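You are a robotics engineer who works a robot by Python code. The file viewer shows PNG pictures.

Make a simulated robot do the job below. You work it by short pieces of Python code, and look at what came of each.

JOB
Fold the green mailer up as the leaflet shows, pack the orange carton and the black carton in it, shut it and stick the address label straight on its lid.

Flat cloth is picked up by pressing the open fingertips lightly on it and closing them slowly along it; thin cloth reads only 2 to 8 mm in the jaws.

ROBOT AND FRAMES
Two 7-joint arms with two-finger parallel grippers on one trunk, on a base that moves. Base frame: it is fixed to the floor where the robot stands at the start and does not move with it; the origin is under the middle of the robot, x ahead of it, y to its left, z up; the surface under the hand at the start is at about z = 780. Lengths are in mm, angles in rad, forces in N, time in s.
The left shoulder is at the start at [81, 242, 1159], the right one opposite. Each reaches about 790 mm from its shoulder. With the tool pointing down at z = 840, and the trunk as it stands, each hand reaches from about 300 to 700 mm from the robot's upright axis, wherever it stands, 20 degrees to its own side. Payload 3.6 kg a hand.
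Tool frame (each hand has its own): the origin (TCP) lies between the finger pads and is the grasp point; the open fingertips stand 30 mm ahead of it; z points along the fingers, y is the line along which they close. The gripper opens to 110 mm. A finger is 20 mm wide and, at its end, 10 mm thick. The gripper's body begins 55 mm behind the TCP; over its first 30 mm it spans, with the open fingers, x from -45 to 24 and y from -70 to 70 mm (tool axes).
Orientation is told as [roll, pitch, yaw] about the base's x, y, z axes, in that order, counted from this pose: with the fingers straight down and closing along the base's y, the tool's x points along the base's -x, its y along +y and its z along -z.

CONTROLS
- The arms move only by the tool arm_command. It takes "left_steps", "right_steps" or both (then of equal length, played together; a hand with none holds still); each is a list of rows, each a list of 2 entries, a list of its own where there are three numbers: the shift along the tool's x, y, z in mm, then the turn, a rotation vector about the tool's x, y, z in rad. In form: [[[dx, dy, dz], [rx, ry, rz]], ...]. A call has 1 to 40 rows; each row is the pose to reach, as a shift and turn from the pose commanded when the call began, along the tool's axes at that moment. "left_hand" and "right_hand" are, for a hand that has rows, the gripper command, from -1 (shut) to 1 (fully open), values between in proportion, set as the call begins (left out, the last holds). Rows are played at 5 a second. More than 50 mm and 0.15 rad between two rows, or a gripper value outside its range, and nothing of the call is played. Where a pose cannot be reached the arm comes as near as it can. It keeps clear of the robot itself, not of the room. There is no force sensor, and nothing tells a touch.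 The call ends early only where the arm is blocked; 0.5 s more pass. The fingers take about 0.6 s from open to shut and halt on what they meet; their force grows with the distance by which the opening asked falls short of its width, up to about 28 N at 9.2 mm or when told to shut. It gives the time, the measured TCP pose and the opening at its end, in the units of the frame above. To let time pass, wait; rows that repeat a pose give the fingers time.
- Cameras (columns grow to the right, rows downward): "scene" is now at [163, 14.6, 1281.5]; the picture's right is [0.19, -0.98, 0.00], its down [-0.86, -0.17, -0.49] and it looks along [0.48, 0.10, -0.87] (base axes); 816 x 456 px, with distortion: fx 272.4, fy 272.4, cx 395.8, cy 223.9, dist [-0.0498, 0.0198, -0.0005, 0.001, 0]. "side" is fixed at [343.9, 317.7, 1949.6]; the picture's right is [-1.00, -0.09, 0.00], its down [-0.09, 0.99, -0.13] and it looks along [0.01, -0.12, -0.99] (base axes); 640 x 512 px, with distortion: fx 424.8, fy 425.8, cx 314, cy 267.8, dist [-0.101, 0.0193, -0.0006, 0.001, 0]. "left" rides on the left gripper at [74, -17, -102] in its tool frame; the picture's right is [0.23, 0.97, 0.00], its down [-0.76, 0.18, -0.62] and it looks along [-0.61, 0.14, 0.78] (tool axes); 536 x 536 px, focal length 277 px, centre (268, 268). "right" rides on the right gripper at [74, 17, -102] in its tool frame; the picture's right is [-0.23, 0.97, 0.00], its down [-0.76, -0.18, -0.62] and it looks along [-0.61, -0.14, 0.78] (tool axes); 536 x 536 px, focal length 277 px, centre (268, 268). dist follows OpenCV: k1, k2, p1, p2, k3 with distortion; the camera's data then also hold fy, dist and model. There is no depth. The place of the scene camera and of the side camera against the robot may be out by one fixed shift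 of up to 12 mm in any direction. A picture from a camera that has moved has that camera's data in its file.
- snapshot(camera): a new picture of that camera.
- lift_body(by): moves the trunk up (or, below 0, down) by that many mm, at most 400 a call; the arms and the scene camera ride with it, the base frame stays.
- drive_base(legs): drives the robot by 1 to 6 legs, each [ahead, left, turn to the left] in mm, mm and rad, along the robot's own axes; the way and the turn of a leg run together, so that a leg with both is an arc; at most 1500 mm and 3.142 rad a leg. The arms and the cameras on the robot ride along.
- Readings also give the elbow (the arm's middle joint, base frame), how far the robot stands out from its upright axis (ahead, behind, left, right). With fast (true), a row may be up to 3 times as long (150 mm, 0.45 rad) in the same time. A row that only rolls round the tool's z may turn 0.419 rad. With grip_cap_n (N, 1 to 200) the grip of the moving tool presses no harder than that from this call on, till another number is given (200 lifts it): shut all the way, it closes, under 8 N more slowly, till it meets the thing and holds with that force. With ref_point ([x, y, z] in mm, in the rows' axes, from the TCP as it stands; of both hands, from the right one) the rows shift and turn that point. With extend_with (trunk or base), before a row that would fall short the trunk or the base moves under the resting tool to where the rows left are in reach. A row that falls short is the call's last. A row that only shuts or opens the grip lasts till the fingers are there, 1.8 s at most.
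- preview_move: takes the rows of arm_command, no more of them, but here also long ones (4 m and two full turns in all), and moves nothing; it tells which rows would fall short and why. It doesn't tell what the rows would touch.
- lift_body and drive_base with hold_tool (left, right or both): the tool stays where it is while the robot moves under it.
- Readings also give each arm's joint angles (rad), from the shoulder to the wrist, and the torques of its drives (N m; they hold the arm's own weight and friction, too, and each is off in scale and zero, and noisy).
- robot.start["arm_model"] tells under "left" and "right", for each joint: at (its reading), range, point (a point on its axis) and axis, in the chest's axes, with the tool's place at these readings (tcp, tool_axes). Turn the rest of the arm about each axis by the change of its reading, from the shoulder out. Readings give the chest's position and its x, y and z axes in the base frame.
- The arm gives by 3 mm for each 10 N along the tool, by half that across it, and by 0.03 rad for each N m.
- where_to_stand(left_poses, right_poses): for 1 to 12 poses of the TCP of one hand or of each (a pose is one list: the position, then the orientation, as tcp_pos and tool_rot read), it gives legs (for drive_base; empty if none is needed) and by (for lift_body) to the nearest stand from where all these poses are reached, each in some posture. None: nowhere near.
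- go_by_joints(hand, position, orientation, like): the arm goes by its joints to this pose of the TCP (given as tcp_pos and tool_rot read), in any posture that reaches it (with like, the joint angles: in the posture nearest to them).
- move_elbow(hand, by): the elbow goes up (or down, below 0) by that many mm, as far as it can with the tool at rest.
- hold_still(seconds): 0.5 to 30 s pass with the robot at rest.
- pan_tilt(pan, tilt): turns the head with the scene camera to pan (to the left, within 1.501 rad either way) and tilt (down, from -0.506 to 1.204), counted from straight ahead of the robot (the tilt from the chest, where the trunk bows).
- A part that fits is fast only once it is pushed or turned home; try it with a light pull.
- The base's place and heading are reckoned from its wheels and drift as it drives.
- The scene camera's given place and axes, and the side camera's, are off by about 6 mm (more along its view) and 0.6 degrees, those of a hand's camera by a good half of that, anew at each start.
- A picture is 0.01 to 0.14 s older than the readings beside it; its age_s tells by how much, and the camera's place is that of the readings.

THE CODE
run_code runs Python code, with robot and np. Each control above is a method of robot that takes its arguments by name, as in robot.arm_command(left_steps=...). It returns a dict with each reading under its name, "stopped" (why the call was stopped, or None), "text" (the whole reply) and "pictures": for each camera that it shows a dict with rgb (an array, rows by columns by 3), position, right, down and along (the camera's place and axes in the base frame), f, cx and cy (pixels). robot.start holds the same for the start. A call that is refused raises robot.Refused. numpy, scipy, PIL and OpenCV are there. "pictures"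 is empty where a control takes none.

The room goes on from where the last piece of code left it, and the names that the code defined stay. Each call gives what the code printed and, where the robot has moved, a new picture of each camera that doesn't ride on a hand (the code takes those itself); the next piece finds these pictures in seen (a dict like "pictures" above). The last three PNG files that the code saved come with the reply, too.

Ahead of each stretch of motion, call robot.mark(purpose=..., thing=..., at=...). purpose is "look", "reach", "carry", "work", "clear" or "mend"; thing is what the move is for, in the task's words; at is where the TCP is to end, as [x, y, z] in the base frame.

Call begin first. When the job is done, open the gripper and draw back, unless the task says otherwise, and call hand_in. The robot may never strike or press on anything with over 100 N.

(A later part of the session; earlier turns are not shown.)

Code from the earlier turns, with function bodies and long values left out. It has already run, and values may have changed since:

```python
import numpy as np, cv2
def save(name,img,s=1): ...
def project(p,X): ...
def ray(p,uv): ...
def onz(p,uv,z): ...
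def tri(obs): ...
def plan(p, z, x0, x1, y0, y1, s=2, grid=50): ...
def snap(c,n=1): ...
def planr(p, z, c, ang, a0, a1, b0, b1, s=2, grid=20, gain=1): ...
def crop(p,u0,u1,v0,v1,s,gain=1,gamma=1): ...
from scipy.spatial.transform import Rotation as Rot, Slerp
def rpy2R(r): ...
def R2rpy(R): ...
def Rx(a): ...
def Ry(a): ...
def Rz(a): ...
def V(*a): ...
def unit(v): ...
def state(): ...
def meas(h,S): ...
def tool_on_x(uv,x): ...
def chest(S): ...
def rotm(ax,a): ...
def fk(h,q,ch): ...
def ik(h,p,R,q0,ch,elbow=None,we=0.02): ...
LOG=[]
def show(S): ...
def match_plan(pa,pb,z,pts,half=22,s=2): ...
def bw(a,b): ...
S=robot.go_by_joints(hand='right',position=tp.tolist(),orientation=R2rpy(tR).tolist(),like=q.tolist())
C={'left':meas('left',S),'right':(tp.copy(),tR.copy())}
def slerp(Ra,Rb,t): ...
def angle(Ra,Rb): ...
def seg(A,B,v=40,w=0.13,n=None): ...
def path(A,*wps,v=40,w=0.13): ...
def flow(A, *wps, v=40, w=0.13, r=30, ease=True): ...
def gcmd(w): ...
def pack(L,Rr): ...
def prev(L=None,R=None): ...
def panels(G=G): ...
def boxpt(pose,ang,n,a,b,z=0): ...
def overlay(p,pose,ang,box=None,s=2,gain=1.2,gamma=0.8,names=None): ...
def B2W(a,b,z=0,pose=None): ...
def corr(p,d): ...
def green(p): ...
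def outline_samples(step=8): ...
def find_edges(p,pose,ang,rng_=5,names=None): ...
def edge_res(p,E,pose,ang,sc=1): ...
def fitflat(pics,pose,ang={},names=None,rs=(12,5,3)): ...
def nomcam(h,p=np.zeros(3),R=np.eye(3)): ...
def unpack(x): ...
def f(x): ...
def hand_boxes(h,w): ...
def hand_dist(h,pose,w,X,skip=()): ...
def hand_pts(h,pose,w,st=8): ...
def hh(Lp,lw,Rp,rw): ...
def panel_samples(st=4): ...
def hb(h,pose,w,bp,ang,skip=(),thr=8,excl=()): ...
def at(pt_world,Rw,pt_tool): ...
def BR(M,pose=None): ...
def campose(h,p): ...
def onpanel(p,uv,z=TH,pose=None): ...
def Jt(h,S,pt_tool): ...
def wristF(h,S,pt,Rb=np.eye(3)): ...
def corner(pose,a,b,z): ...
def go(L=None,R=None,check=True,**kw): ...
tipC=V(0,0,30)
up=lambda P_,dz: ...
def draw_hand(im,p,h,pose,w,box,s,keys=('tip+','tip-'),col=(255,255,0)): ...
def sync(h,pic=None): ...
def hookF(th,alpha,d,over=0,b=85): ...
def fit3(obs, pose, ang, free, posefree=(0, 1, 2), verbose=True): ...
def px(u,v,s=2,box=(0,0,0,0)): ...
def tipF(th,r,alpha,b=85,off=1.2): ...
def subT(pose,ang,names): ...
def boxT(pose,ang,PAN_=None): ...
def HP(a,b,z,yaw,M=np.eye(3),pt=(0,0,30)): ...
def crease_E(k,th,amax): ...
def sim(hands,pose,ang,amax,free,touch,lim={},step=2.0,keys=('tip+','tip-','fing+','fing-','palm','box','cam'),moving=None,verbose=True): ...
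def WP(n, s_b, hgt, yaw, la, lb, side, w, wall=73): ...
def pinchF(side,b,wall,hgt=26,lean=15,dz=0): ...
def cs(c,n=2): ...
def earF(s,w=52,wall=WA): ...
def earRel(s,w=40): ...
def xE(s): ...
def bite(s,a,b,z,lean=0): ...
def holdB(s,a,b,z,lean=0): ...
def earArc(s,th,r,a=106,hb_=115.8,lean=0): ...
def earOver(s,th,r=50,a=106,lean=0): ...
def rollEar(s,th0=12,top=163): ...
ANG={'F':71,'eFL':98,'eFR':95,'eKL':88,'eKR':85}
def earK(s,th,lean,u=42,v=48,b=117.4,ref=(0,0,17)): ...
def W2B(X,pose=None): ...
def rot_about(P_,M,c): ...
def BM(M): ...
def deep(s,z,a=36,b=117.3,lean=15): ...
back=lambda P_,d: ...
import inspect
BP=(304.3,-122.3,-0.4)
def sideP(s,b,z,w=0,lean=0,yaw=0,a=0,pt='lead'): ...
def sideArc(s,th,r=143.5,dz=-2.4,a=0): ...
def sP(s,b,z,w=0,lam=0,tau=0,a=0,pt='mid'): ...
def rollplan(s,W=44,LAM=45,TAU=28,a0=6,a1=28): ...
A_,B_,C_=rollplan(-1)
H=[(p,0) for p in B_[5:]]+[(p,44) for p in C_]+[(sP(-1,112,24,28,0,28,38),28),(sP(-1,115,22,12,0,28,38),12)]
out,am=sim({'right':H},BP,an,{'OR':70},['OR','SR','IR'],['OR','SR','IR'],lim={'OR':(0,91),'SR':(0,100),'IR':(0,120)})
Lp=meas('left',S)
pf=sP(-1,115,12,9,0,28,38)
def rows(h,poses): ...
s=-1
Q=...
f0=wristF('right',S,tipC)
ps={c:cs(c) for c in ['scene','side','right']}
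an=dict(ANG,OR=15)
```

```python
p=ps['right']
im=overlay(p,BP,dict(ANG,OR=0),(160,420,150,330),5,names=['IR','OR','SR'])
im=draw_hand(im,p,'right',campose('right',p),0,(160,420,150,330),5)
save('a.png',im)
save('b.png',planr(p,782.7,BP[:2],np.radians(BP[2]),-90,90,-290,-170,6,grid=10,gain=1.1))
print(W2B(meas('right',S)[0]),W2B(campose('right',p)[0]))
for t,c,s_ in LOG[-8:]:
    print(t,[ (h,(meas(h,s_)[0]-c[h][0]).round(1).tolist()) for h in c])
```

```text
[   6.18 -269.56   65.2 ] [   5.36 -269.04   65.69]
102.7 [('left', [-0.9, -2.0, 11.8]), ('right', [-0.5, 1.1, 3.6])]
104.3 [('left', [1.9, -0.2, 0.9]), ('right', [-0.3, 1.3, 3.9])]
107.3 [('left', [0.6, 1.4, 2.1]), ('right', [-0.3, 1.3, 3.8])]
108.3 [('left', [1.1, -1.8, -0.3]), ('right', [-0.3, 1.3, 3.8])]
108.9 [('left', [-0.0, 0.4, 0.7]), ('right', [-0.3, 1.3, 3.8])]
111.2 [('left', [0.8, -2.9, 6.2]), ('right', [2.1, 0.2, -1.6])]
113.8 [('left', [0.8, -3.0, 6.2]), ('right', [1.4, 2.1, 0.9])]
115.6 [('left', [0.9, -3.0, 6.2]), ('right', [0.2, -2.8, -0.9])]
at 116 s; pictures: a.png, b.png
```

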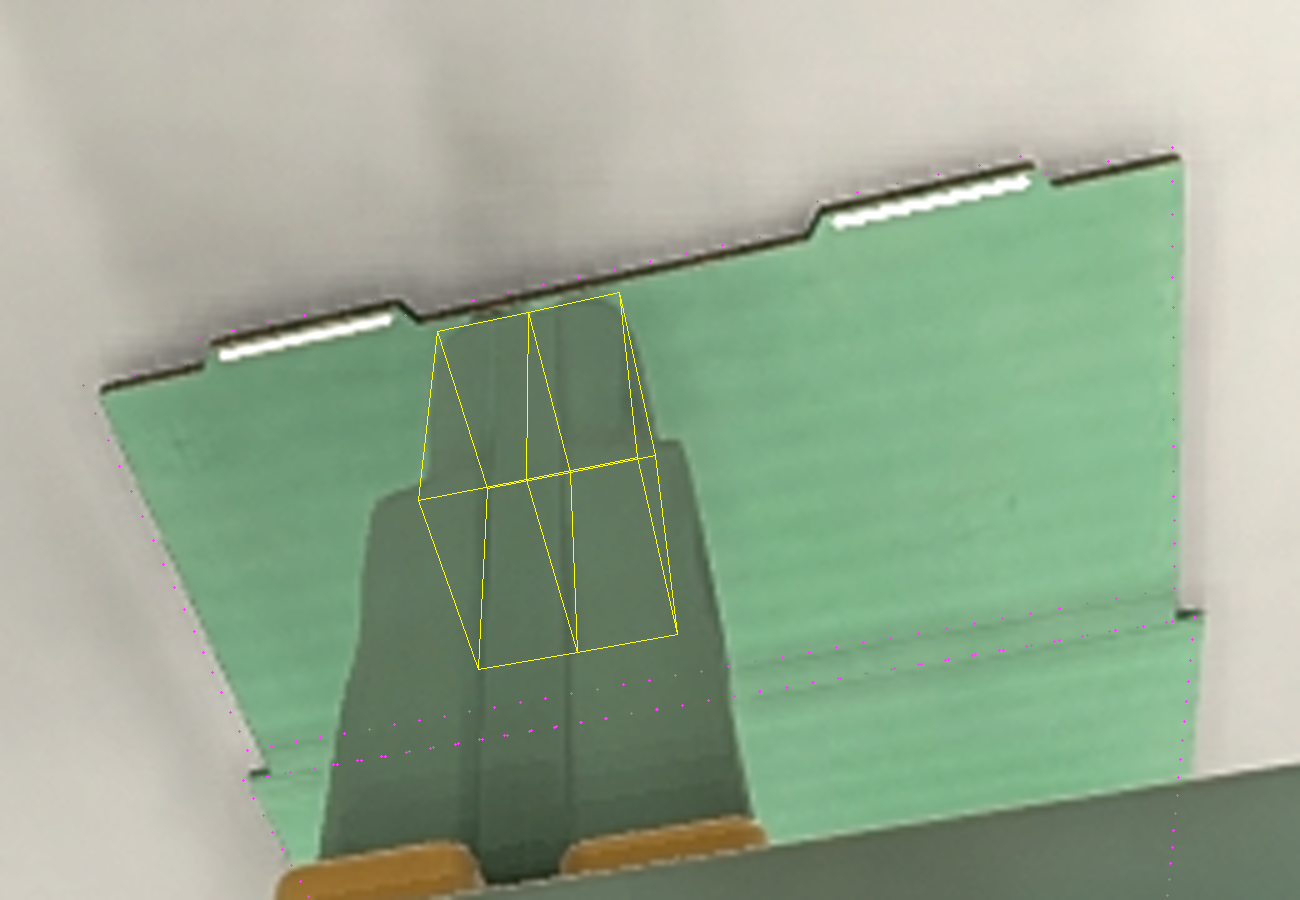

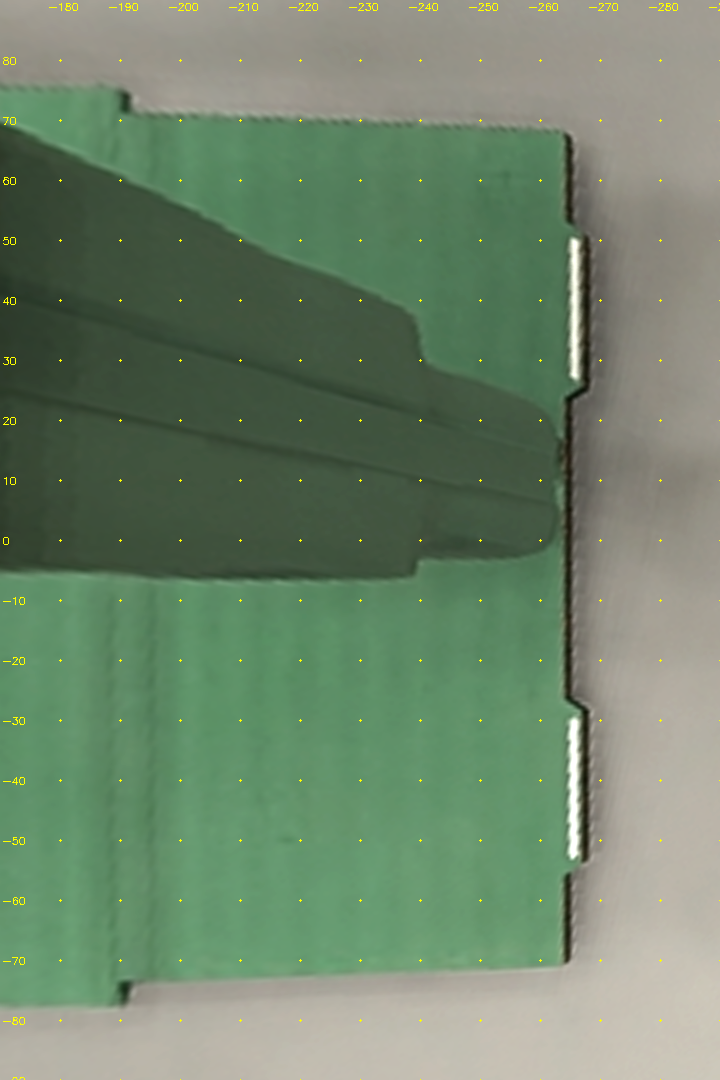

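```python
Q=[bite(s,5,268,20),bite(s,5,269,4),bite(s,5,266,-1.2),bite(s,5,261,-1.2),bite(s,5,256.5,-1.0)]
robot.mark(purpose='mend',thing='green mailer: right side wall',at=Q[-1][0].round().tolist())
go(R=Q)
print(meas('left',S)[0]-C['left'][0],wristF('right',S,tipC),W2B(meas('right',S)[0]))
p=cs('right')
im=overlay(p,BP,dict(ANG,OR=0),(140,440,170,350),4,names=['IR','OR','SR'])
save('a.png',im)
```

```text
right cmd [ 307.44 -388.83  809.  ] err [ 0.66 -7.47  1.6 ] rot err [-0.75 -0.16 -0.27] w 0.0 q [ 1.77  0.84 -2.14  1.76  1.81 -1.22 -0.29] tq [11.86 -5.54  7.2   2.5   1.06  1.79  0.09]
[ 0.86 -3.14  6.22] [0.26 9.75] [   5.71 -273.97   30.6 ]
at 117 s; pictures: scene, side, a.png
```

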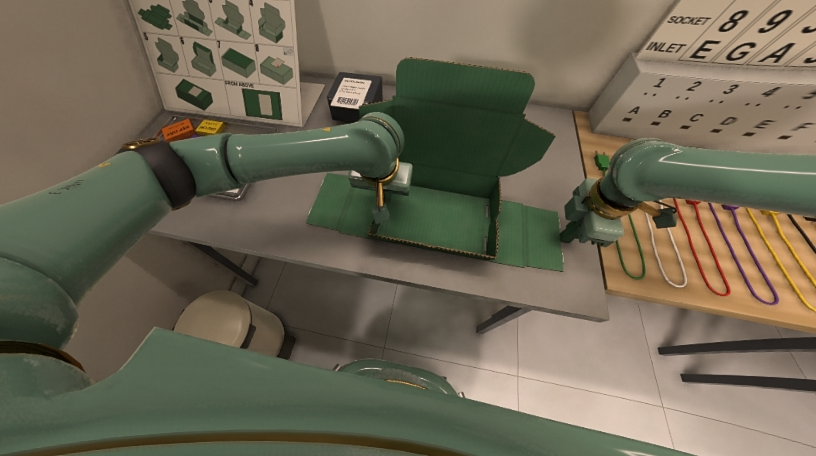

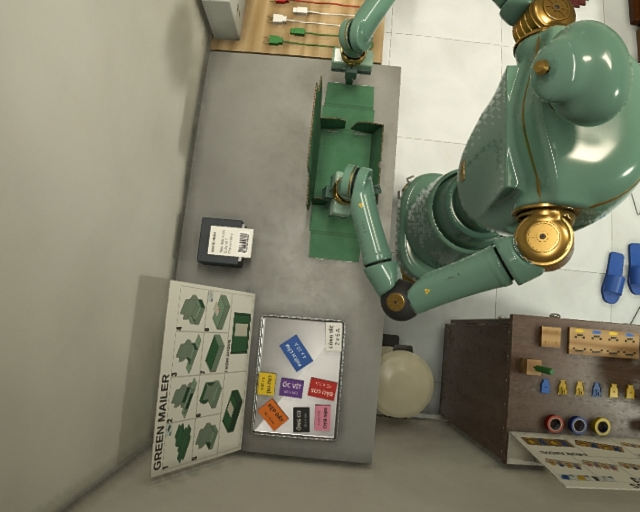

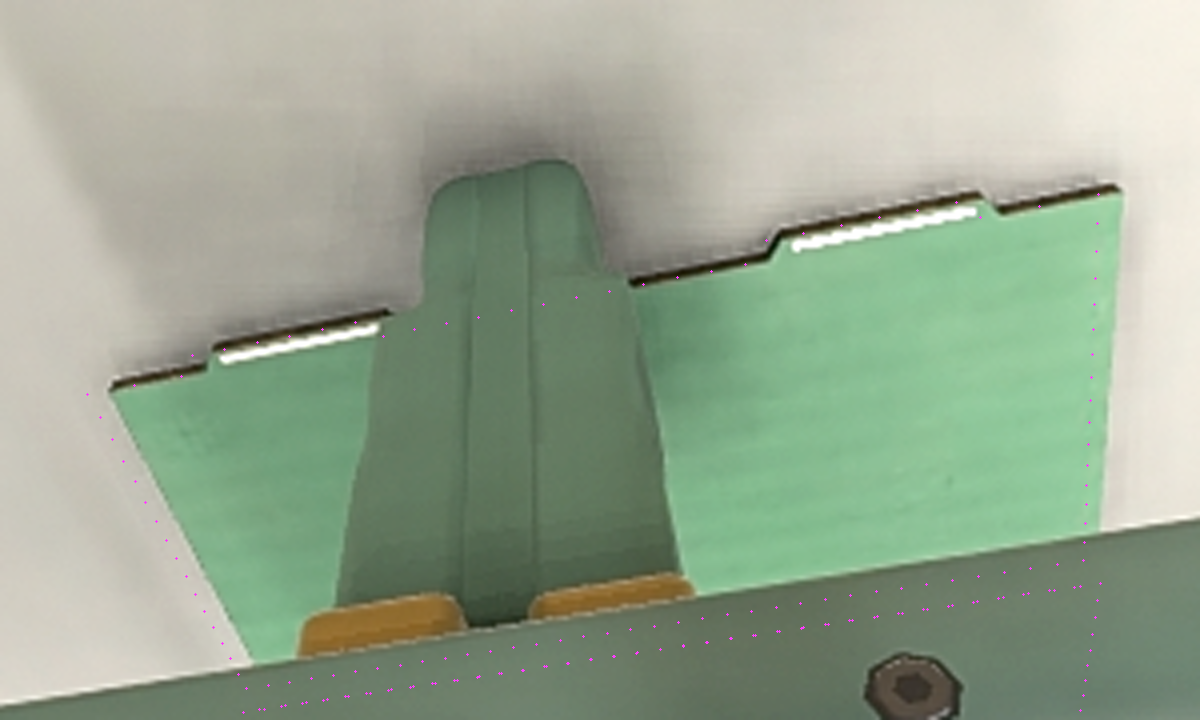

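```python
cp=campose('right',p); box=(140,440,170,350)
def intool(uv,zt):
    d=cp[1].T@ray(p,uv); o=cp[1].T@(p['position']-cp[0]); return o+d*(zt-o[2])/d[2]
for nm,uv,zt in [('edge top L',(160,382),27.3),('edge top R',(700,274),27.3),('edge top R2',(1060,202),27.3),('edge bot R',(700,265),30),('finger out',(500,171),30)]:
    print(nm,intool(px(*uv,4,box),zt))
im=crop(p,200,340,190,290,9,1.2,0.8); im=draw_hand(im,p,'right',cp,0,(200,340,190,290),9); save('a.png',im)
```

```text
edge top L [-10.01 -55.07  27.3 ]
edge top R [-9.61 22.37 27.3 ]
edge top R2 [-9.38 68.25 27.3 ]
edge bot R [-10.    22.69  30.  ]
finger out [ 9.86 -0.29 30.  ]
at 117 s; pictures: a.png
```

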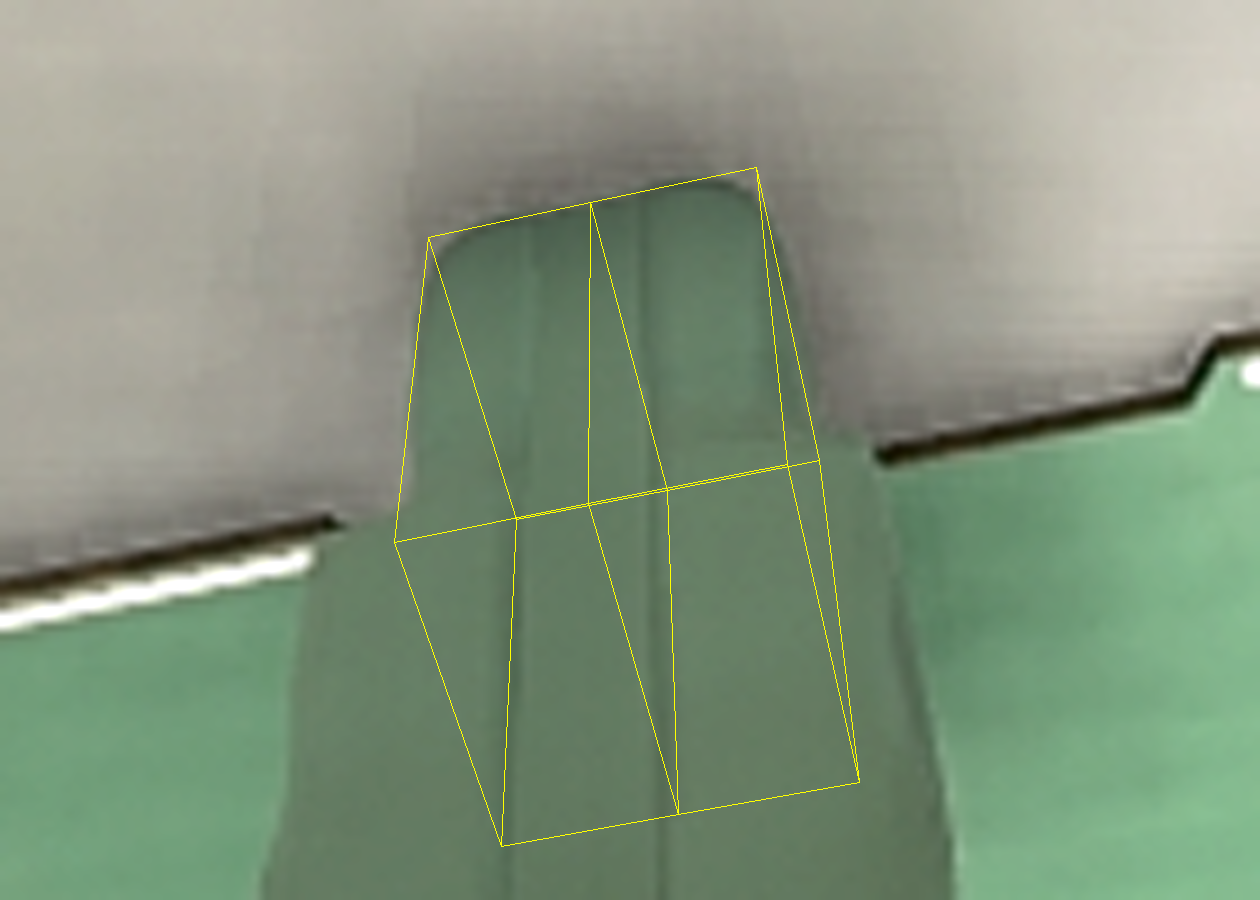

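```python
def sideArc(s,th,r=143.2,b0=114,a=5):
    t=np.radians(th); return bite(s,a,b0+r*np.cos(t),0.5+r*np.sin(t))
Q=[sideArc(s,th) for th in (2,6,12,20)]
robot.mark(purpose='work',thing='green mailer: right side wall',at=Q[-1][0].round().tolist())
go(R=Q)
print(meas('left',S)[0]-C['left'][0],wristF('right',S,tipC),W2B(meas('right',S)[0]))
ps={c:cs(c) for c in ['scene','right']}
an=dict(ANG,OR=20)
save('a.png',overlay(ps['scene'],BP,an,(400,650,120,300),4))
save('b.png',overlay(ps['right'],BP,an,None,1.5,names=['OR','SR','IR']))
```

```text
right cmd [ 307.49 -380.89  859.48] err [ 0.21 -4.01 -0.38] rot err [-0.4  -0.17 -0.1 ] w 0.0 q [ 1.89  0.86 -2.14  1.84  1.91 -1.31 -0.24] tq [13.75 -2.42  7.46  0.09  0.4   0.54  0.  ]
[-0.44 -2.74  7.02] [-0.36  3.02] [   5.23 -262.57   79.1 ]
at 118 s; pictures: scene, side, a.png, b.png
```

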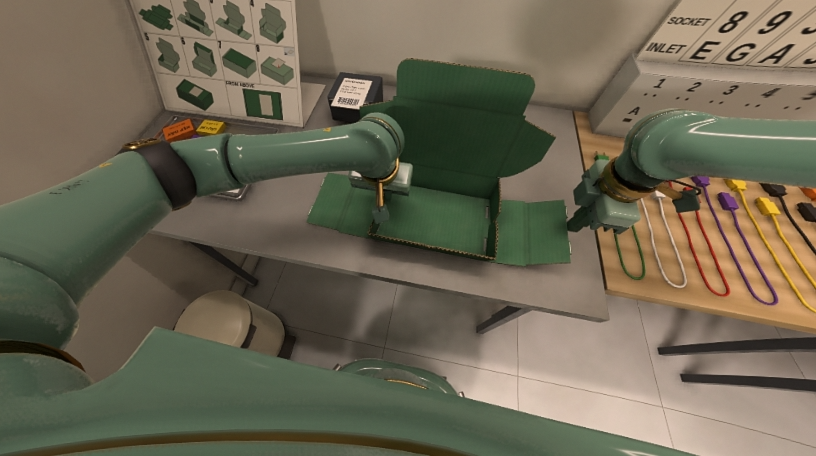

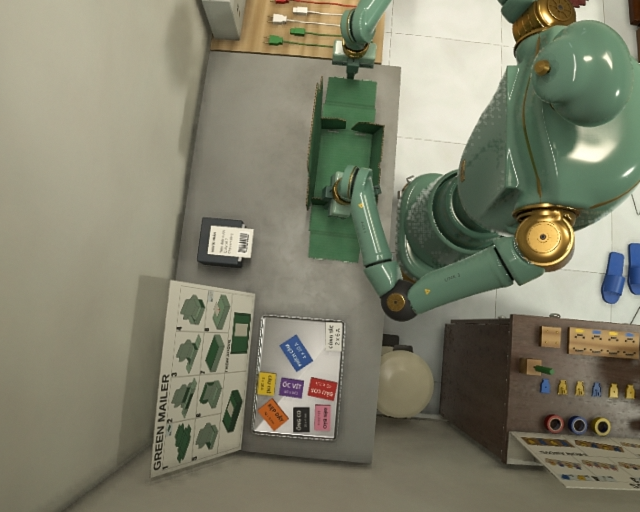

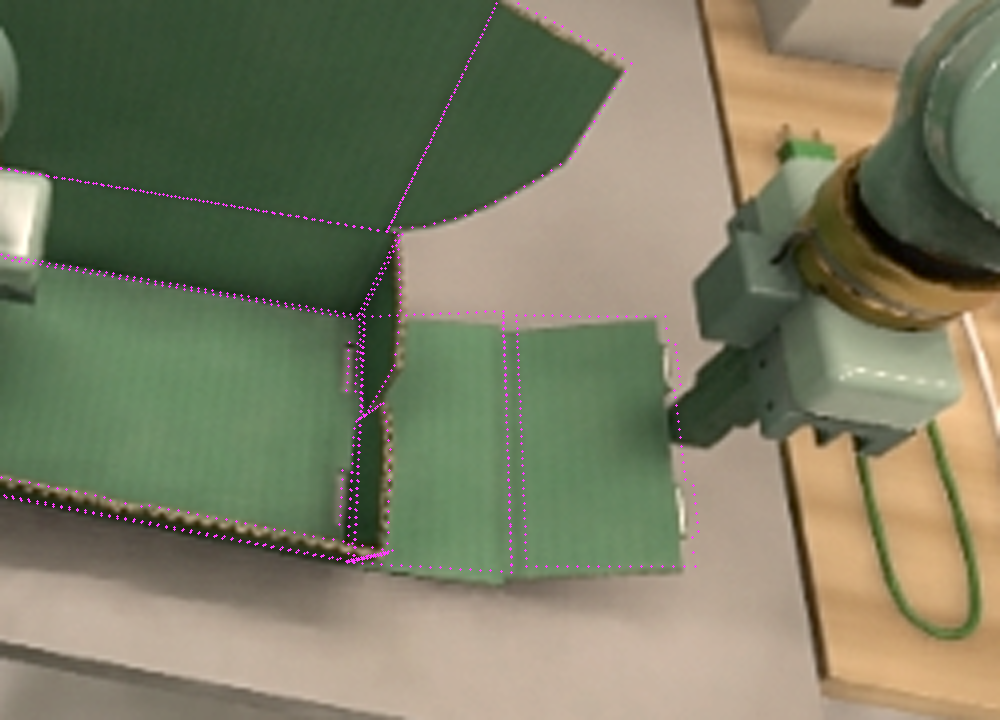

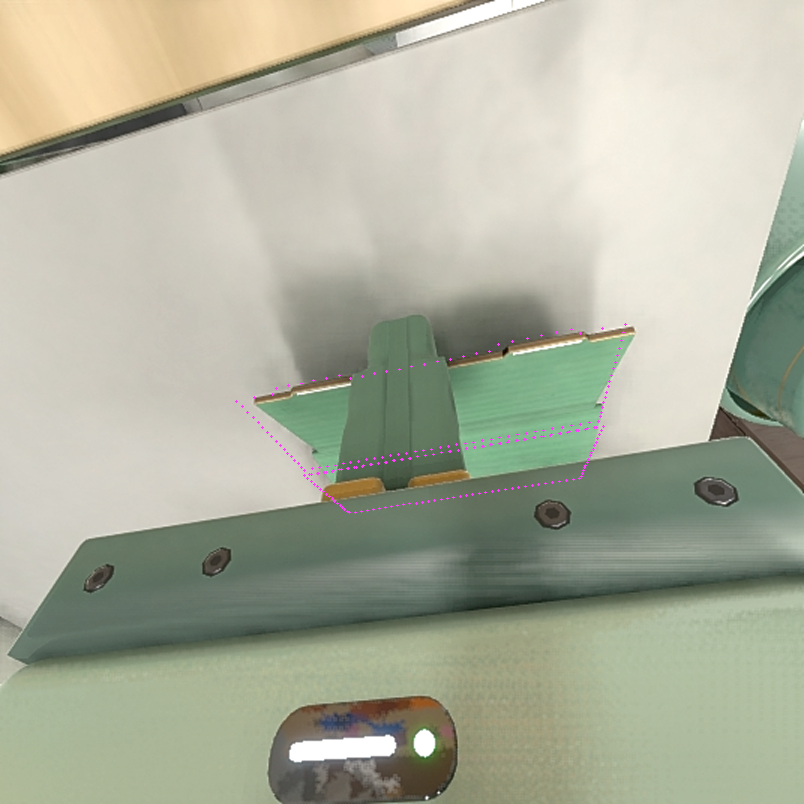

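```python
pr,pc=ps['right'],ps['scene']; bx=(400,650,120,300)
obs=[(pr,px(254,402,1.5),'IR',(69.5,-265.8)),(pr,px(635,332,1.5),'IR',(-69.5,-265.8)),(pr,px(313,451,1.5),'OR',(76.2,-189.8)),(pr,px(599,405,1.5),'OR',(-76.2,-189.8)),
     (pc,px(657,320,4,bx),'IR',(69.5,-265.8)),(pc,px(685,571,4,bx),'IR',(-69.5,-265.8)),(pc,px(500,325,4,bx),'OR',(76.2,-189.8)),(pc,px(500,584,4,bx),'OR',(-76.2,-189.8))]
po,an=fit3(obs,BP,dict(ANG,OR=12,SR=8,IR=8),['OR','SR'],posefree=(0,1))
e=boxpt(po,an,'IR',5,-265.8,-1.35); cp=campose('right',pr); print(W2B(e),cp[1].T@(e-cp[0]))
save('a.png',overlay(pr,po,an,(140,440,170,350),4,names=['OR','SR','IR']))
save('b.png',overlay(pc,po,an,bx,4))
```

```text
[ 300.52 -120.33   -0.4 ] {'F': 71.0, 'eFL': 98.0, 'eFR': 95.0, 'eKL': 88.0, 'eKR': 87.0, 'K': 87.5, 'lid': 0.0, 'OR': 8.6, 'SR': 14.4, 'IR': 8.0} res [-1.2  2.2 -0.6 -0.6  0.3  1.4  1.1 -1.  -0.5  0.6 -0.3  0.6 -1.1  1.6  0.7  1.5]
[   1.21 -252.62   50.36] [-10.25   1.98  27.27]
at 118 s; pictures: a.png, b.png
```

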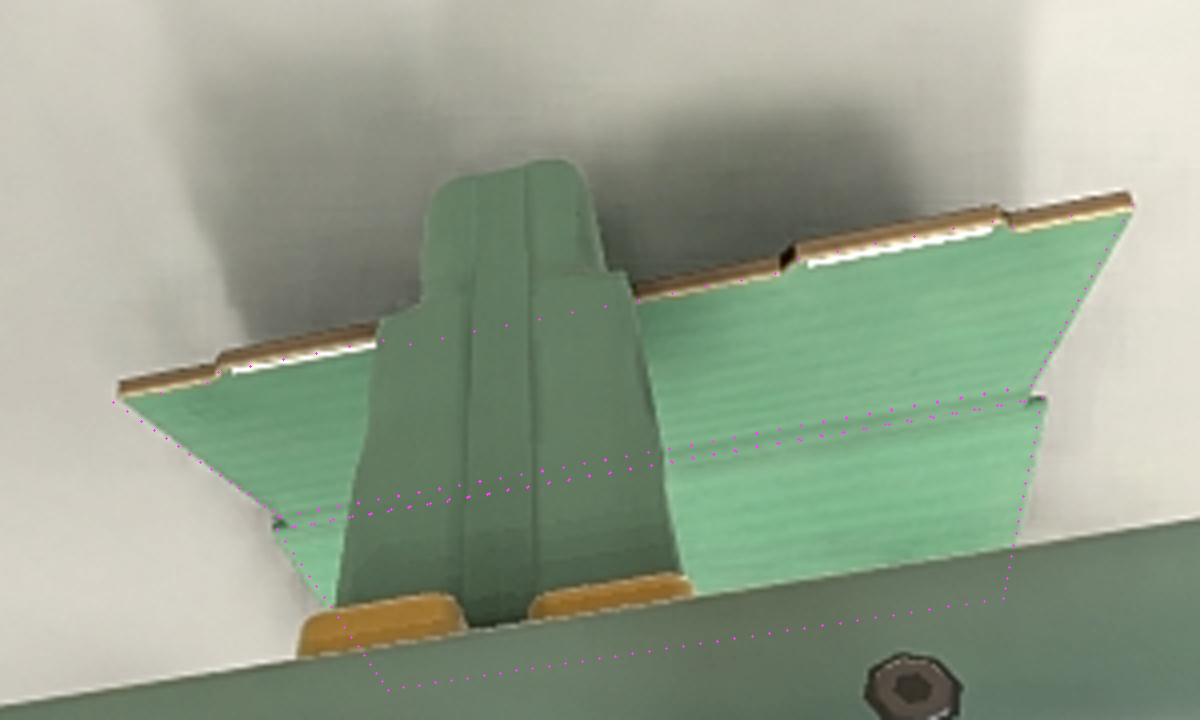

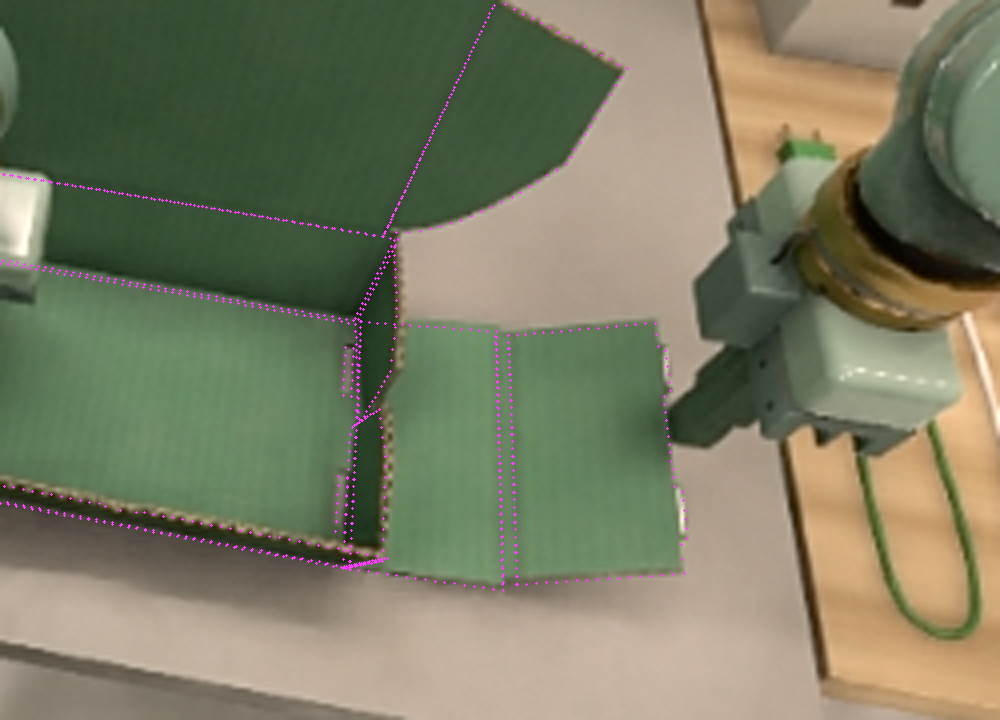

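```python
an0=dict(an)
ps={c:cs(c) for c in ['scene','side','left','right']}
BPn=(302.6,-121.2,-0.9)
save('a.png',overlay(ps['scene'],BPn,an0,(295,590,160,290),5,names=['base','OR','SR','IR','OL','IL','F']))
save('b.png',overlay(ps['side'],BPn,an0,(290,400,65,275),5,names=['base','OR','SR','IR','OL','IL','F']))
save('c.png',np.hstack([overlay(ps['right'],BPn,an0,(140,440,170,350),3,names=['OR','SR','IR']),overlay(ps['left'],BPn,an0,(236,536,150,330),3,names=['base','OL','IL'])]))
```

```text
at 118 s; pictures: a.png, b.png, c.png
```

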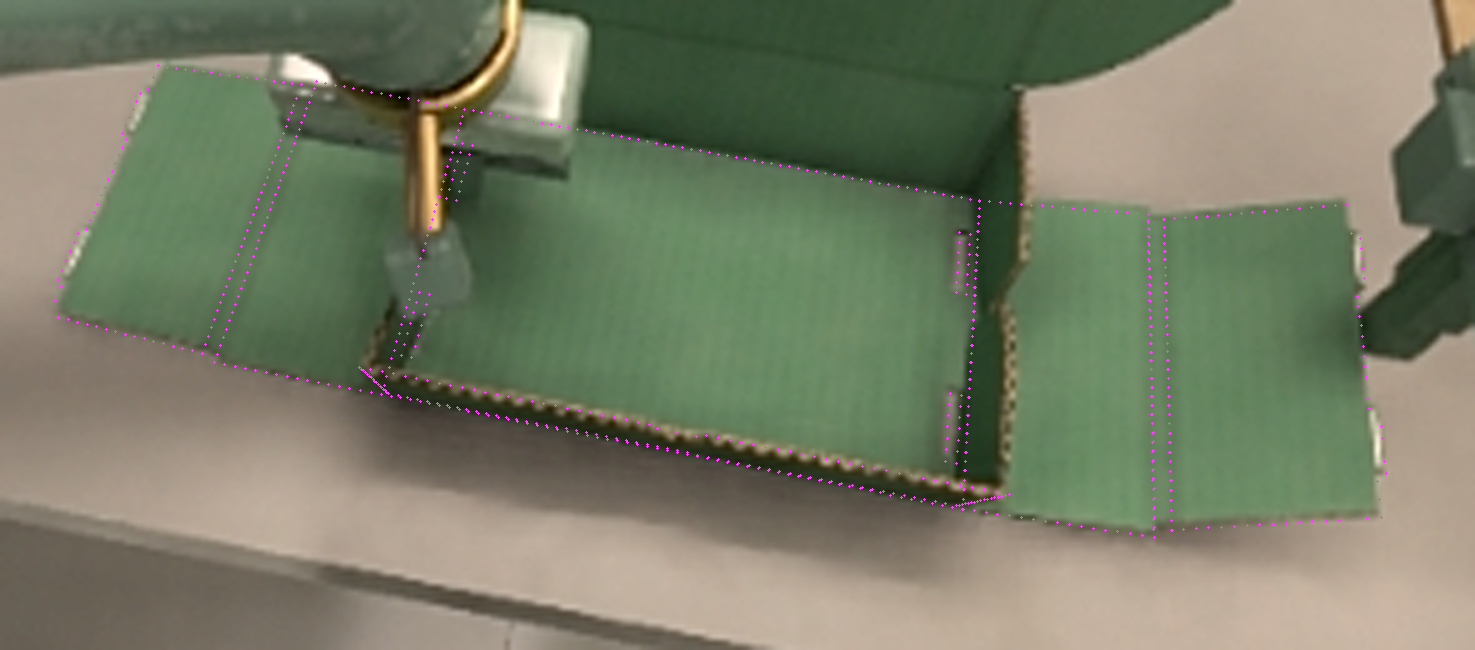

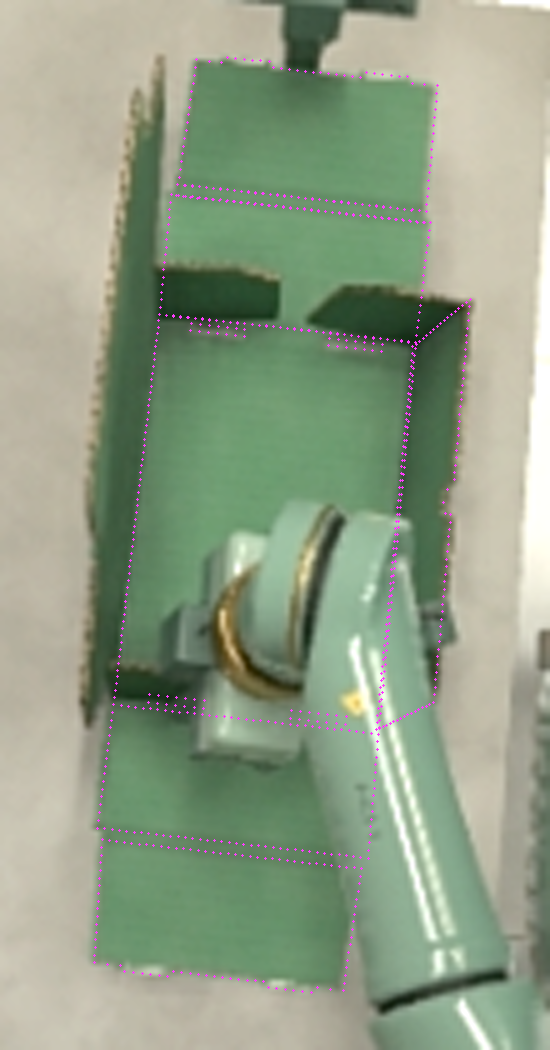

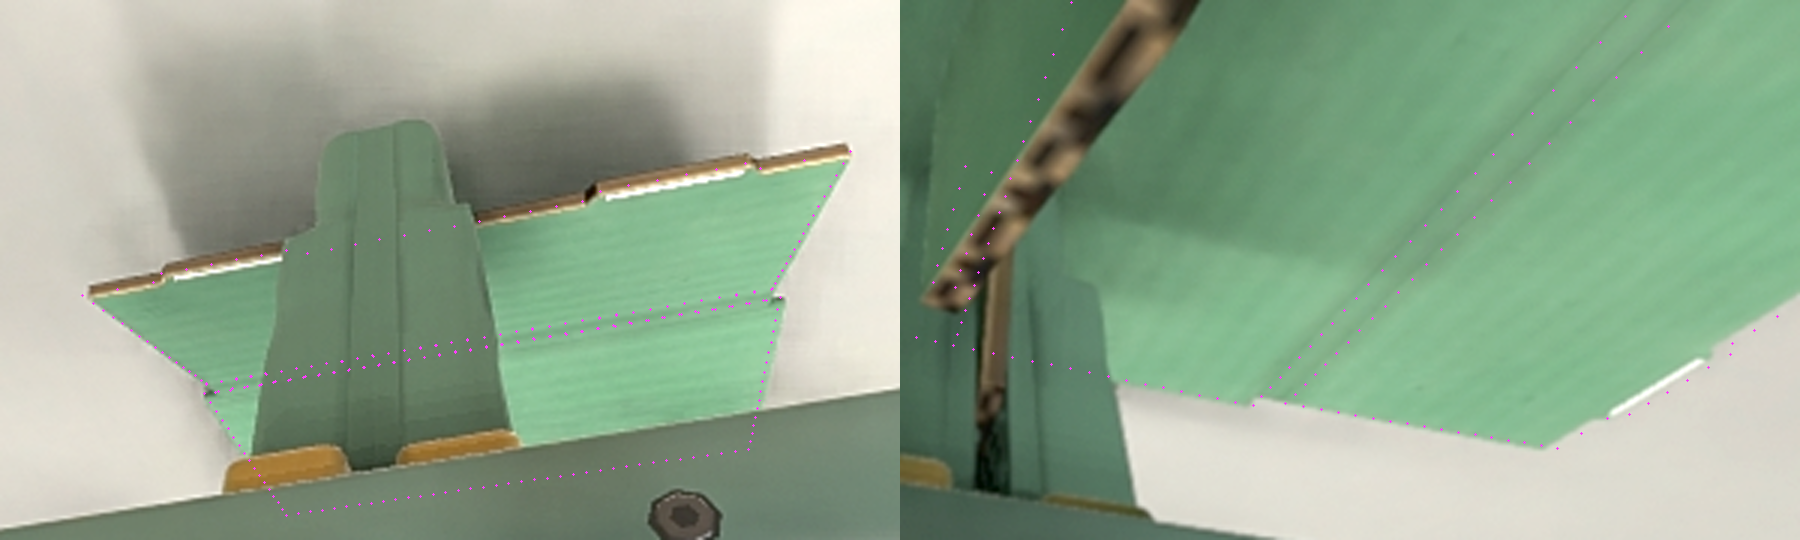

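```python
BP=BPn; C['right']=(C['right'][0]+V(0,-1.2,-0.4),C['right'][1])
print(W2B(C['right'][0]+C['right'][1]@xE(-1)))
def sR(s,lam,tau,yaw): return BR(Rx(-s*lam)@Ry(-tau)@Rz(-s*yaw))
def raiseplan(s,a0=9,a1=28,LAM=45,TAU=28):
    Q=[]
    for th,r,lam in [(24,139,7.5),(28.5,135.5,15.5),(33,130.5,23.5)]:
        t=np.radians(th); Q.append(bite(s,a0,118.3+r*np.cos(t),1.4+r*np.sin(t),lam))
    c=W2B(Q[-1][0]+Q[-1][1]@tipC); r0=np.hypot(abs(c[1])-118.3,c[2]-1.4); t0=np.degrees(np.arctan2(c[2]-1.4,abs(c[1])-118.3))
    n=13
    for k in range(1,n+1):
        t=k/n; r=np.interp(t,[0,.15,.31,.54,.77,1],[r0,120,110,100,92,84]); th=np.radians(np.interp(t,[0,.15,.31,.54,.77,1],[t0,35,42,53,64,74]))
        lam=np.interp(t,[0,.15,.4,1],[23.5,35,43,LAM]); yaw=np.interp(t,[0,.15,.4,1],[90,80,58,0]); tau=np.interp(t,[0,.15,1],[0,0,TAU])
        Q.append(at(B2W(a0+(a1-a0)*t,s*(118.3+r*np.cos(th)),1.4+r*np.sin(th)),sR(s,lam,tau,yaw),tipC))
    return Q
def rollrows(s,W=40,LAM=45,TAU=28,a1=28):
    Cc=[sP(s,146,63,W,LAM,TAU,a1,'opad'),sP(s,133,61,W,LAM,TAU,a1,'opad'),sP(s,123,60,W,LAM-4,TAU,a1,'opad')]
    for lam,z in[(33,59),(25,56),(17,53),(9,48),(2,42)]: Cc.append(sP(s,121,z,W,lam,TAU,a1+ (62-z)*0.3,'opad'))
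    Cc.append(sP(s,123,35,W,0,TAU,a1+9,'opad')); Cc.append(sP(s,127,29,W,0,TAU,a1+10,'opad'))
    return Cc
Q=raiseplan(-1); Q2=rollrows(-1)
print([round(angle(a[1],b[1]),3) for a,b in zip([C['right']]+Q+Q2[:-1],Q+Q2)])
H=[(p,0) for p in Q[2:]]+[(p,40) for p in Q2]+[(sP(-1,113,24,24,0,28,38),24),(sP(-1,115,22,12,0,28,38),12)]
out,am=sim({'right':H},BP,dict(ANG,OR=24,SR=17,IR=15),{'OR':24,'SR':17,'IR':15},['OR','SR','IR'],['OR','SR','IR'],lim={'OR':(0,91),'SR':(0,100),'IR':(0,120)})
for (p,w),o in zip(H[1:],out): print(hb('right',p,w,BP,o,excl=('OR','SR','IR','eKR'),thr=12),end='')
print(min(hand_pts('right',p,0)[:,2].min() for p in Q)-780)
r=prev(R=Q+Q2)
```

```text
[   8.9  -250.78   49.08]
[np.float64(0.131), np.float64(0.14), np.float64(0.14), np.float64(0.136), np.float64(0.135), np.float64(0.134), np.float64(0.136), np.float64(0.137), np.float64(0.137), np.float64(0.138), np.float64(0.138), np.float64(0.138), np.float64(0.139), np.float64(0.139), np.float64(0.139), np.float64(0.139), np.float64(0.0), np.float64(0.0), np.float64(0.07), np.float64(0.14), np.float64(0.14), np.float64(0.14), np.float64(0.14), np.float64(0.122), np.float64(0.035), np.float64(0.0)]
1 {'OR': 8, 'SR': 7, 'IR': 6} []
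2 {'OR': 8, 'SR': 7, 'IR': 6} []
3 {'OR': 8, 'SR': 7, 'IR': 6} []
4 {'OR': 8, 'SR': 7, 'IR': 6} []
5 {'OR': 8, 'SR': 7, 'IR': 6} []
6 {'OR': 8, 'SR': 7, 'IR': 6} []
7 {'OR': 8, 'SR': 7, 'IR': 6} []
8 {'OR': 8, 'SR': 7, 'IR': 6} []
9 {'OR': 8, 'SR': 7, 'IR': 6} []
10 {'OR': 8, 'SR': 7, 'IR': 6} []
11 {'OR': 8, 'SR': 7, 'IR': 6} []
12 {'OR': 8, 'SR': 7, 'IR': 6} []
13 {'OR': 8, 'SR': 7, 'IR': 6} []
14 {'OR': 8, 'SR': 7, 'IR': 6} []
15 {'OR': 8, 'SR': 7, 'IR': 6} []
16 {'OR': 8, 'SR': 7, 'IR': 6} []
17 {'OR': 8, 'SR': 7, 'IR': 6} []
18 {'OR': 8, 'SR': 7, 'IR': 6} []
19 {'OR': 8, 'SR': 7, 'IR': 6} []
20 {'OR': 8, 'SR': 7, 'IR': 6} []
21 {'OR': 8, 'SR': 7, 'IR': 6} []
22 {'OR': 8, 'SR': 7, 'IR': 6} []
23 {'OR': 8, 'SR': 7, 'IR': 6} []
24 {'OR': 8, 'SR': 7, 'IR': 6} []
25 {'OR': 8, 'SR': 7, 'IR': 6} []
[][][][][][][][][][][][][][][][][][][][][][][][][('eFR', 'palm', 10.7)]55.32586954313524
PREVIEW 0 26 every row is in reach
at 118 s; pictures: scene, side
```

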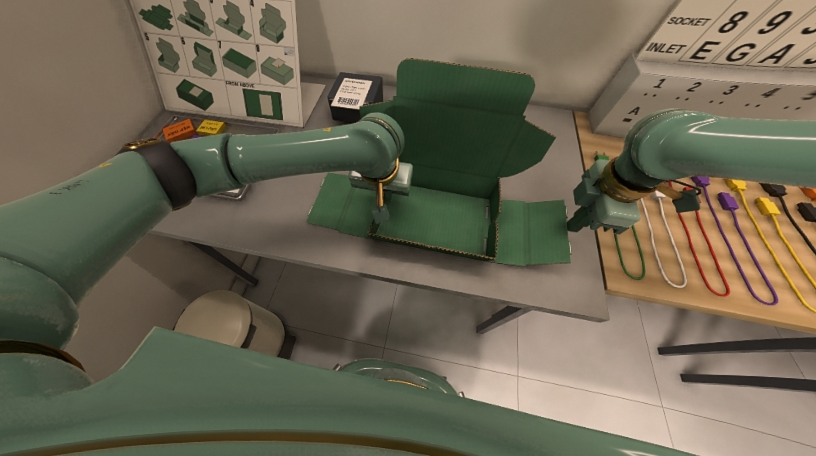

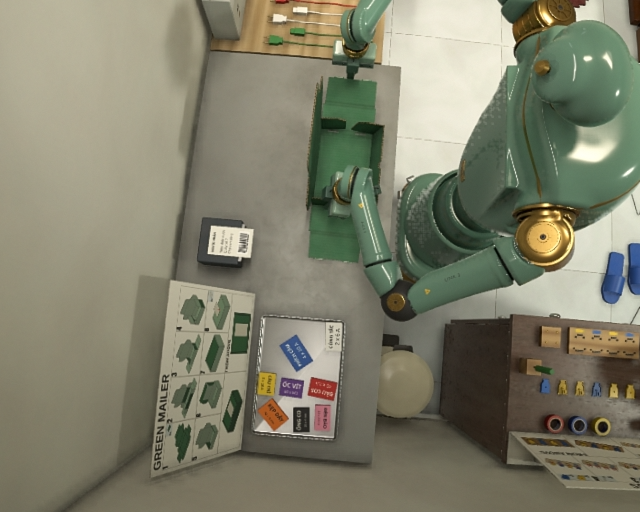

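```python
out,am=sim({'right':H},BP,dict(ANG,OR=19.5,SR=17,IR=15),{'OR':19.5,'SR':17,'IR':15},['OR','SR','IR'],['OR','SR','IR'],lim={'OR':(0,91),'SR':(0,100),'IR':(0,120)},step=1.0)
for (p,w),o in zip(H[1:],out): print(hb('right',p,w,BP,o,excl=('OR','SR','IR','eKR'),thr=12),end='')
```

```text
1 {'OR': 5, 'SR': 7, 'IR': 6} []
2 {'OR': 5, 'SR': 7, 'IR': 6} []
3 {'OR': 5, 'SR': 7, 'IR': 6} []
4 {'OR': 5, 'SR': 7, 'IR': 6} []
5 {'OR': 5, 'SR': 7, 'IR': 6} []
6 {'OR': 5, 'SR': 7, 'IR': 6} []
7 {'OR': 5, 'SR': 7, 'IR': 6} []
8 {'OR': 5, 'SR': 7, 'IR': 6} []
9 {'OR': 5, 'SR': 7, 'IR': 6} []
10 {'OR': 5, 'SR': 7, 'IR': 6} []
11 {'OR': 5, 'SR': 7, 'IR': 6} []
12 {'OR': 5, 'SR': 7, 'IR': 6} []
13 {'OR': 5, 'SR': 7, 'IR': 6} []
14 {'OR': 5, 'SR': 7, 'IR': 6} []
15 {'OR': 5, 'SR': 7, 'IR': 6} []
16 {'OR': 5, 'SR': 7, 'IR': 6} []
17 {'OR': 5, 'SR': 7, 'IR': 6} []
18 {'OR': 5, 'SR': 7, 'IR': 6} []
19 {'OR': 5, 'SR': 7, 'IR': 6} []
20 {'OR': 5, 'SR': 7, 'IR': 6} []
21 {'OR': 5, 'SR': 7, 'IR': 6} []
22 {'OR': 5, 'SR': 7, 'IR': 6} []
23 {'OR': 5, 'SR': 7, 'IR': 6} []
24 {'OR': 5, 'SR': 7, 'IR': 6} []
25 {'OR': 5, 'SR': 7, 'IR': 6} []
[][][][][][][][][][][][][][][][][][][][][][][][][('eFR', 'palm', 10.7)]
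at 118 s; pictures: none, as the robot has not moved
```

```python
src=inspect.getsource(sim).replace('def sim(','def sim2(').replace('x-7','x-0.8').replace('x+7','x+2.5'); exec(src)
out,am=sim2({'right':H},BP,dict(ANG,OR=21,SR=16,IR=14),{'OR':21,'SR':16,'IR':14},['OR','SR','IR'],['OR','SR','IR'],lim={'OR':(0,91),'SR':(0,100),'IR':(0,120)},step=1.0)
for (p,w),o in zip(H[1:],out): print(hb('right',p,w,BP,o,excl=('OR','SR','IR','eKR'),thr=12),end='')
```

```text
1 {'OR': 24, 'SR': 18, 'IR': 16} [('IR', 'r:tip+', 0.2, [2.0, -266.0])]
2 {'OR': 27, 'SR': 20, 'IR': 18} [('IR', 'r:tip+', 0.3, [4.0, -241.0])]
3 {'OR': 30, 'SR': 22, 'IR': 20} [('IR', 'r:tip+', 0.4, [7.0, -236.0])]
4 {'OR': 32, 'SR': 25, 'IR': 22} [('IR', 'r:tip+', 1.1, [10.0, -236.0])]
5 {'OR': 34, 'SR': 28, 'IR': 25} [('IR', 'r:tip+', 0.9, [12.0, -234.0])]
6 {'OR': 37, 'SR': 31, 'IR': 27} [('IR', 'r:tip+', 0.8, [17.0, -236.0])]
7 {'OR': 39, 'SR': 33, 'IR': 30} [('IR', 'r:tip+', 0.5, [20.0, -236.0])]
8 {'OR': 41, 'SR': 35, 'IR': 31} [('IR', 'r:tip+', 1.2, [22.0, -236.0])]
9 {'OR': 46, 'SR': 36, 'IR': 32} [('IR', 'r:tip+', 0.9, [12.0, -224.0])]
10 {'OR': 49, 'SR': 40, 'IR': 34} [('IR', 'r:tip+', 1.6, [12.0, -224.0])]
11 {'OR': 52, 'SR': 43, 'IR': 36} [('IR', 'r:tip+', 1.3, [14.0, -224.0])]
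12 {'OR': 57, 'SR': 45, 'IR': 37} [('IR', 'r:tip+', 1.3, [17.0, -216.0]), ('IR', 'r:tip-', 0.4, [17.0, -211.0])]
13 {'OR': 71, 'SR': 37, 'IR': 26} [('IR', 'r:tip+', 1.0, [20.0, -209.0]), ('IR', 'r:tip-', 0.4, [20.0, -199.0])]
14 {'OR': 78, 'SR': 40, 'IR': 31} [('IR', 'r:tip+', 1.1, [20.0, -216.0])]
15 {'OR': 85, 'SR': 42, 'IR': 34} [('IR', 'r:tip+', 1.1, [20.0, -219.0])]
16 {'OR': 91, 'SR': 44, 'IR': 35} [('IR', 'r:tip+', 1.3, [20.0, -221.0])]
17 {'OR': 91, 'SR': 50, 'IR': 41} [('OR', 'r:tip-', 1.6, [21.0, -172.0]), ('IR', 'r:tip+', 1.4, [20.0, -224.0])]
18 {'OR': 90, 'SR': 57, 'IR': 49} [('OR', 'r:tip-', 2.2, [21.0, -170.0]), ('IR', 'r:tip+', 1.6, [22.0, -226.0])]
19 {'OR': 91, 'SR': 64, 'IR': 53} [('IR', 'r:tip+', 1.8, [22.0, -231.0])]
20 {'OR': 90, 'SR': 69, 'IR': 61} [('IR', 'r:tip+', 1.5, [24.0, -236.0])]
21 {'OR': 88, 'SR': 73, 'IR': 67} [('OR', 'r:tip-', 0.9, [26.0, -155.0]), ('IR', 'r:tip+', 1.7, [24.0, -246.0])]
22 {'OR': 87, 'SR': 76, 'IR': 71} [('OR', 'r:fing-', 0.5, [7.0, -190.0]), ('SR', 'r:fing-', 0.5, [8.0, -190.0]), ('IR', 'r:tip+', 1.4, [30.0, -251.0])]
23 {'OR': 84, 'SR': 79, 'IR': 75} [('OR', 'r:fing-', 0.5, [5.0, -190.0]), ('SR', 'r:fing-', 0.5, [20.0, -190.0]), ('IR', 'r:tip+', 1.4, [30.0, -256.0])]
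24 {'OR': 86, 'SR': 86, 'IR': 83} [('OR', 'r:fing-', 0.7, [11.0, -190.0]), ('SR', 'r:fing-', 0.7, [18.0, -190.0]), ('IR', 'r:tip+', 1.5, [30.0, -251.0])]
25 {'OR': 89, 'SR': 89, 'IR': 89} [('OR', 'r:fing-', 0.7, [19.0, -190.0]), ('SR', 'r:fing-', 0.7, [18.0, -190.0]), ('IR', 'r:tip+', 1.4, [30.0, -251.0])]
[][][][][][][][][][][][][][][][][][][][][][][][][('eFR', 'palm', 10.7)]
at 118 s; pictures: none, as the robot has not moved
```

```python
def raiseplan(s,a0=9,a1=28,LAM=48,TAU=28):
    Q=[]
    for th,r,lam in [(24,139,7.5),(28.5,135.5,15.5),(33,131,23.5)]:
        t=np.radians(th); Q.append(bite(s,a0,118.3+r*np.cos(t),1.4+r*np.sin(t),lam))
    c=W2B(Q[-1][0]+Q[-1][1]@tipC); r0=np.hypot(abs(c[1])-118.3,c[2]-1.4); t0=np.degrees(np.arctan2(c[2]-1.4,abs(c[1])-118.3))
    n=13
    for k in range(1,n+1):
        t=k/n; r=np.interp(t,[0,.15,.31,.54,.77,1],[r0,123,116,110,105,100]); th=np.radians(np.interp(t,[0,.15,.31,.54,.77,1],[t0,35,42,52,62,71]))
        lam=np.interp(t,[0,.15,.4,1],[23.5,35,44,LAM]); yaw=np.interp(t,[0,.15,.4,1],[90,80,58,0]); tau=np.interp(t,[0,.15,1],[0,0,TAU])
        Q.append(at(B2W(a0+(a1-a0)*t,s*(118.3+r*np.cos(th)),1.4+r*np.sin(th)),sR(s,lam,tau,yaw),tipC))
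    return Q
Q=raiseplan(-1)
robot.mark(purpose='work',thing='green mailer: right side wall',at=Q[-1][0].round().tolist())
go(R=Q)
print(meas('left',S)[0]-C['left'][0],wristF('right',S,tipC),W2B(meas('right',S)[0]+meas('right',S)[1]@tipC))
ps={c:cs(c) for c in ['scene','side','right']}
an=dict(ANG,OR=68,SR=16,IR=14)
save('a.png',overlay(ps['scene'],BP,an,(400,650,90,290),4))
save('b.png',overlay(ps['right'],BP,an,None,2))
```

```text
right cmd [ 313.84 -291.94  893.68] err [ 0.46 -1.46  0.22] rot err [-0.14  0.09 -0.28] w 0.0 q [ 1.53  1.14 -1.87  2.09  1.02 -0.32  1.59] tq [10.56  0.6   6.98  1.49 -0.08  0.76  0.05]
[-0.24 -2.84  7.02] [4.27 5.89] [  28.56 -152.43   96.1 ]
at 122 s; pictures: scene, side, a.png, b.png
```

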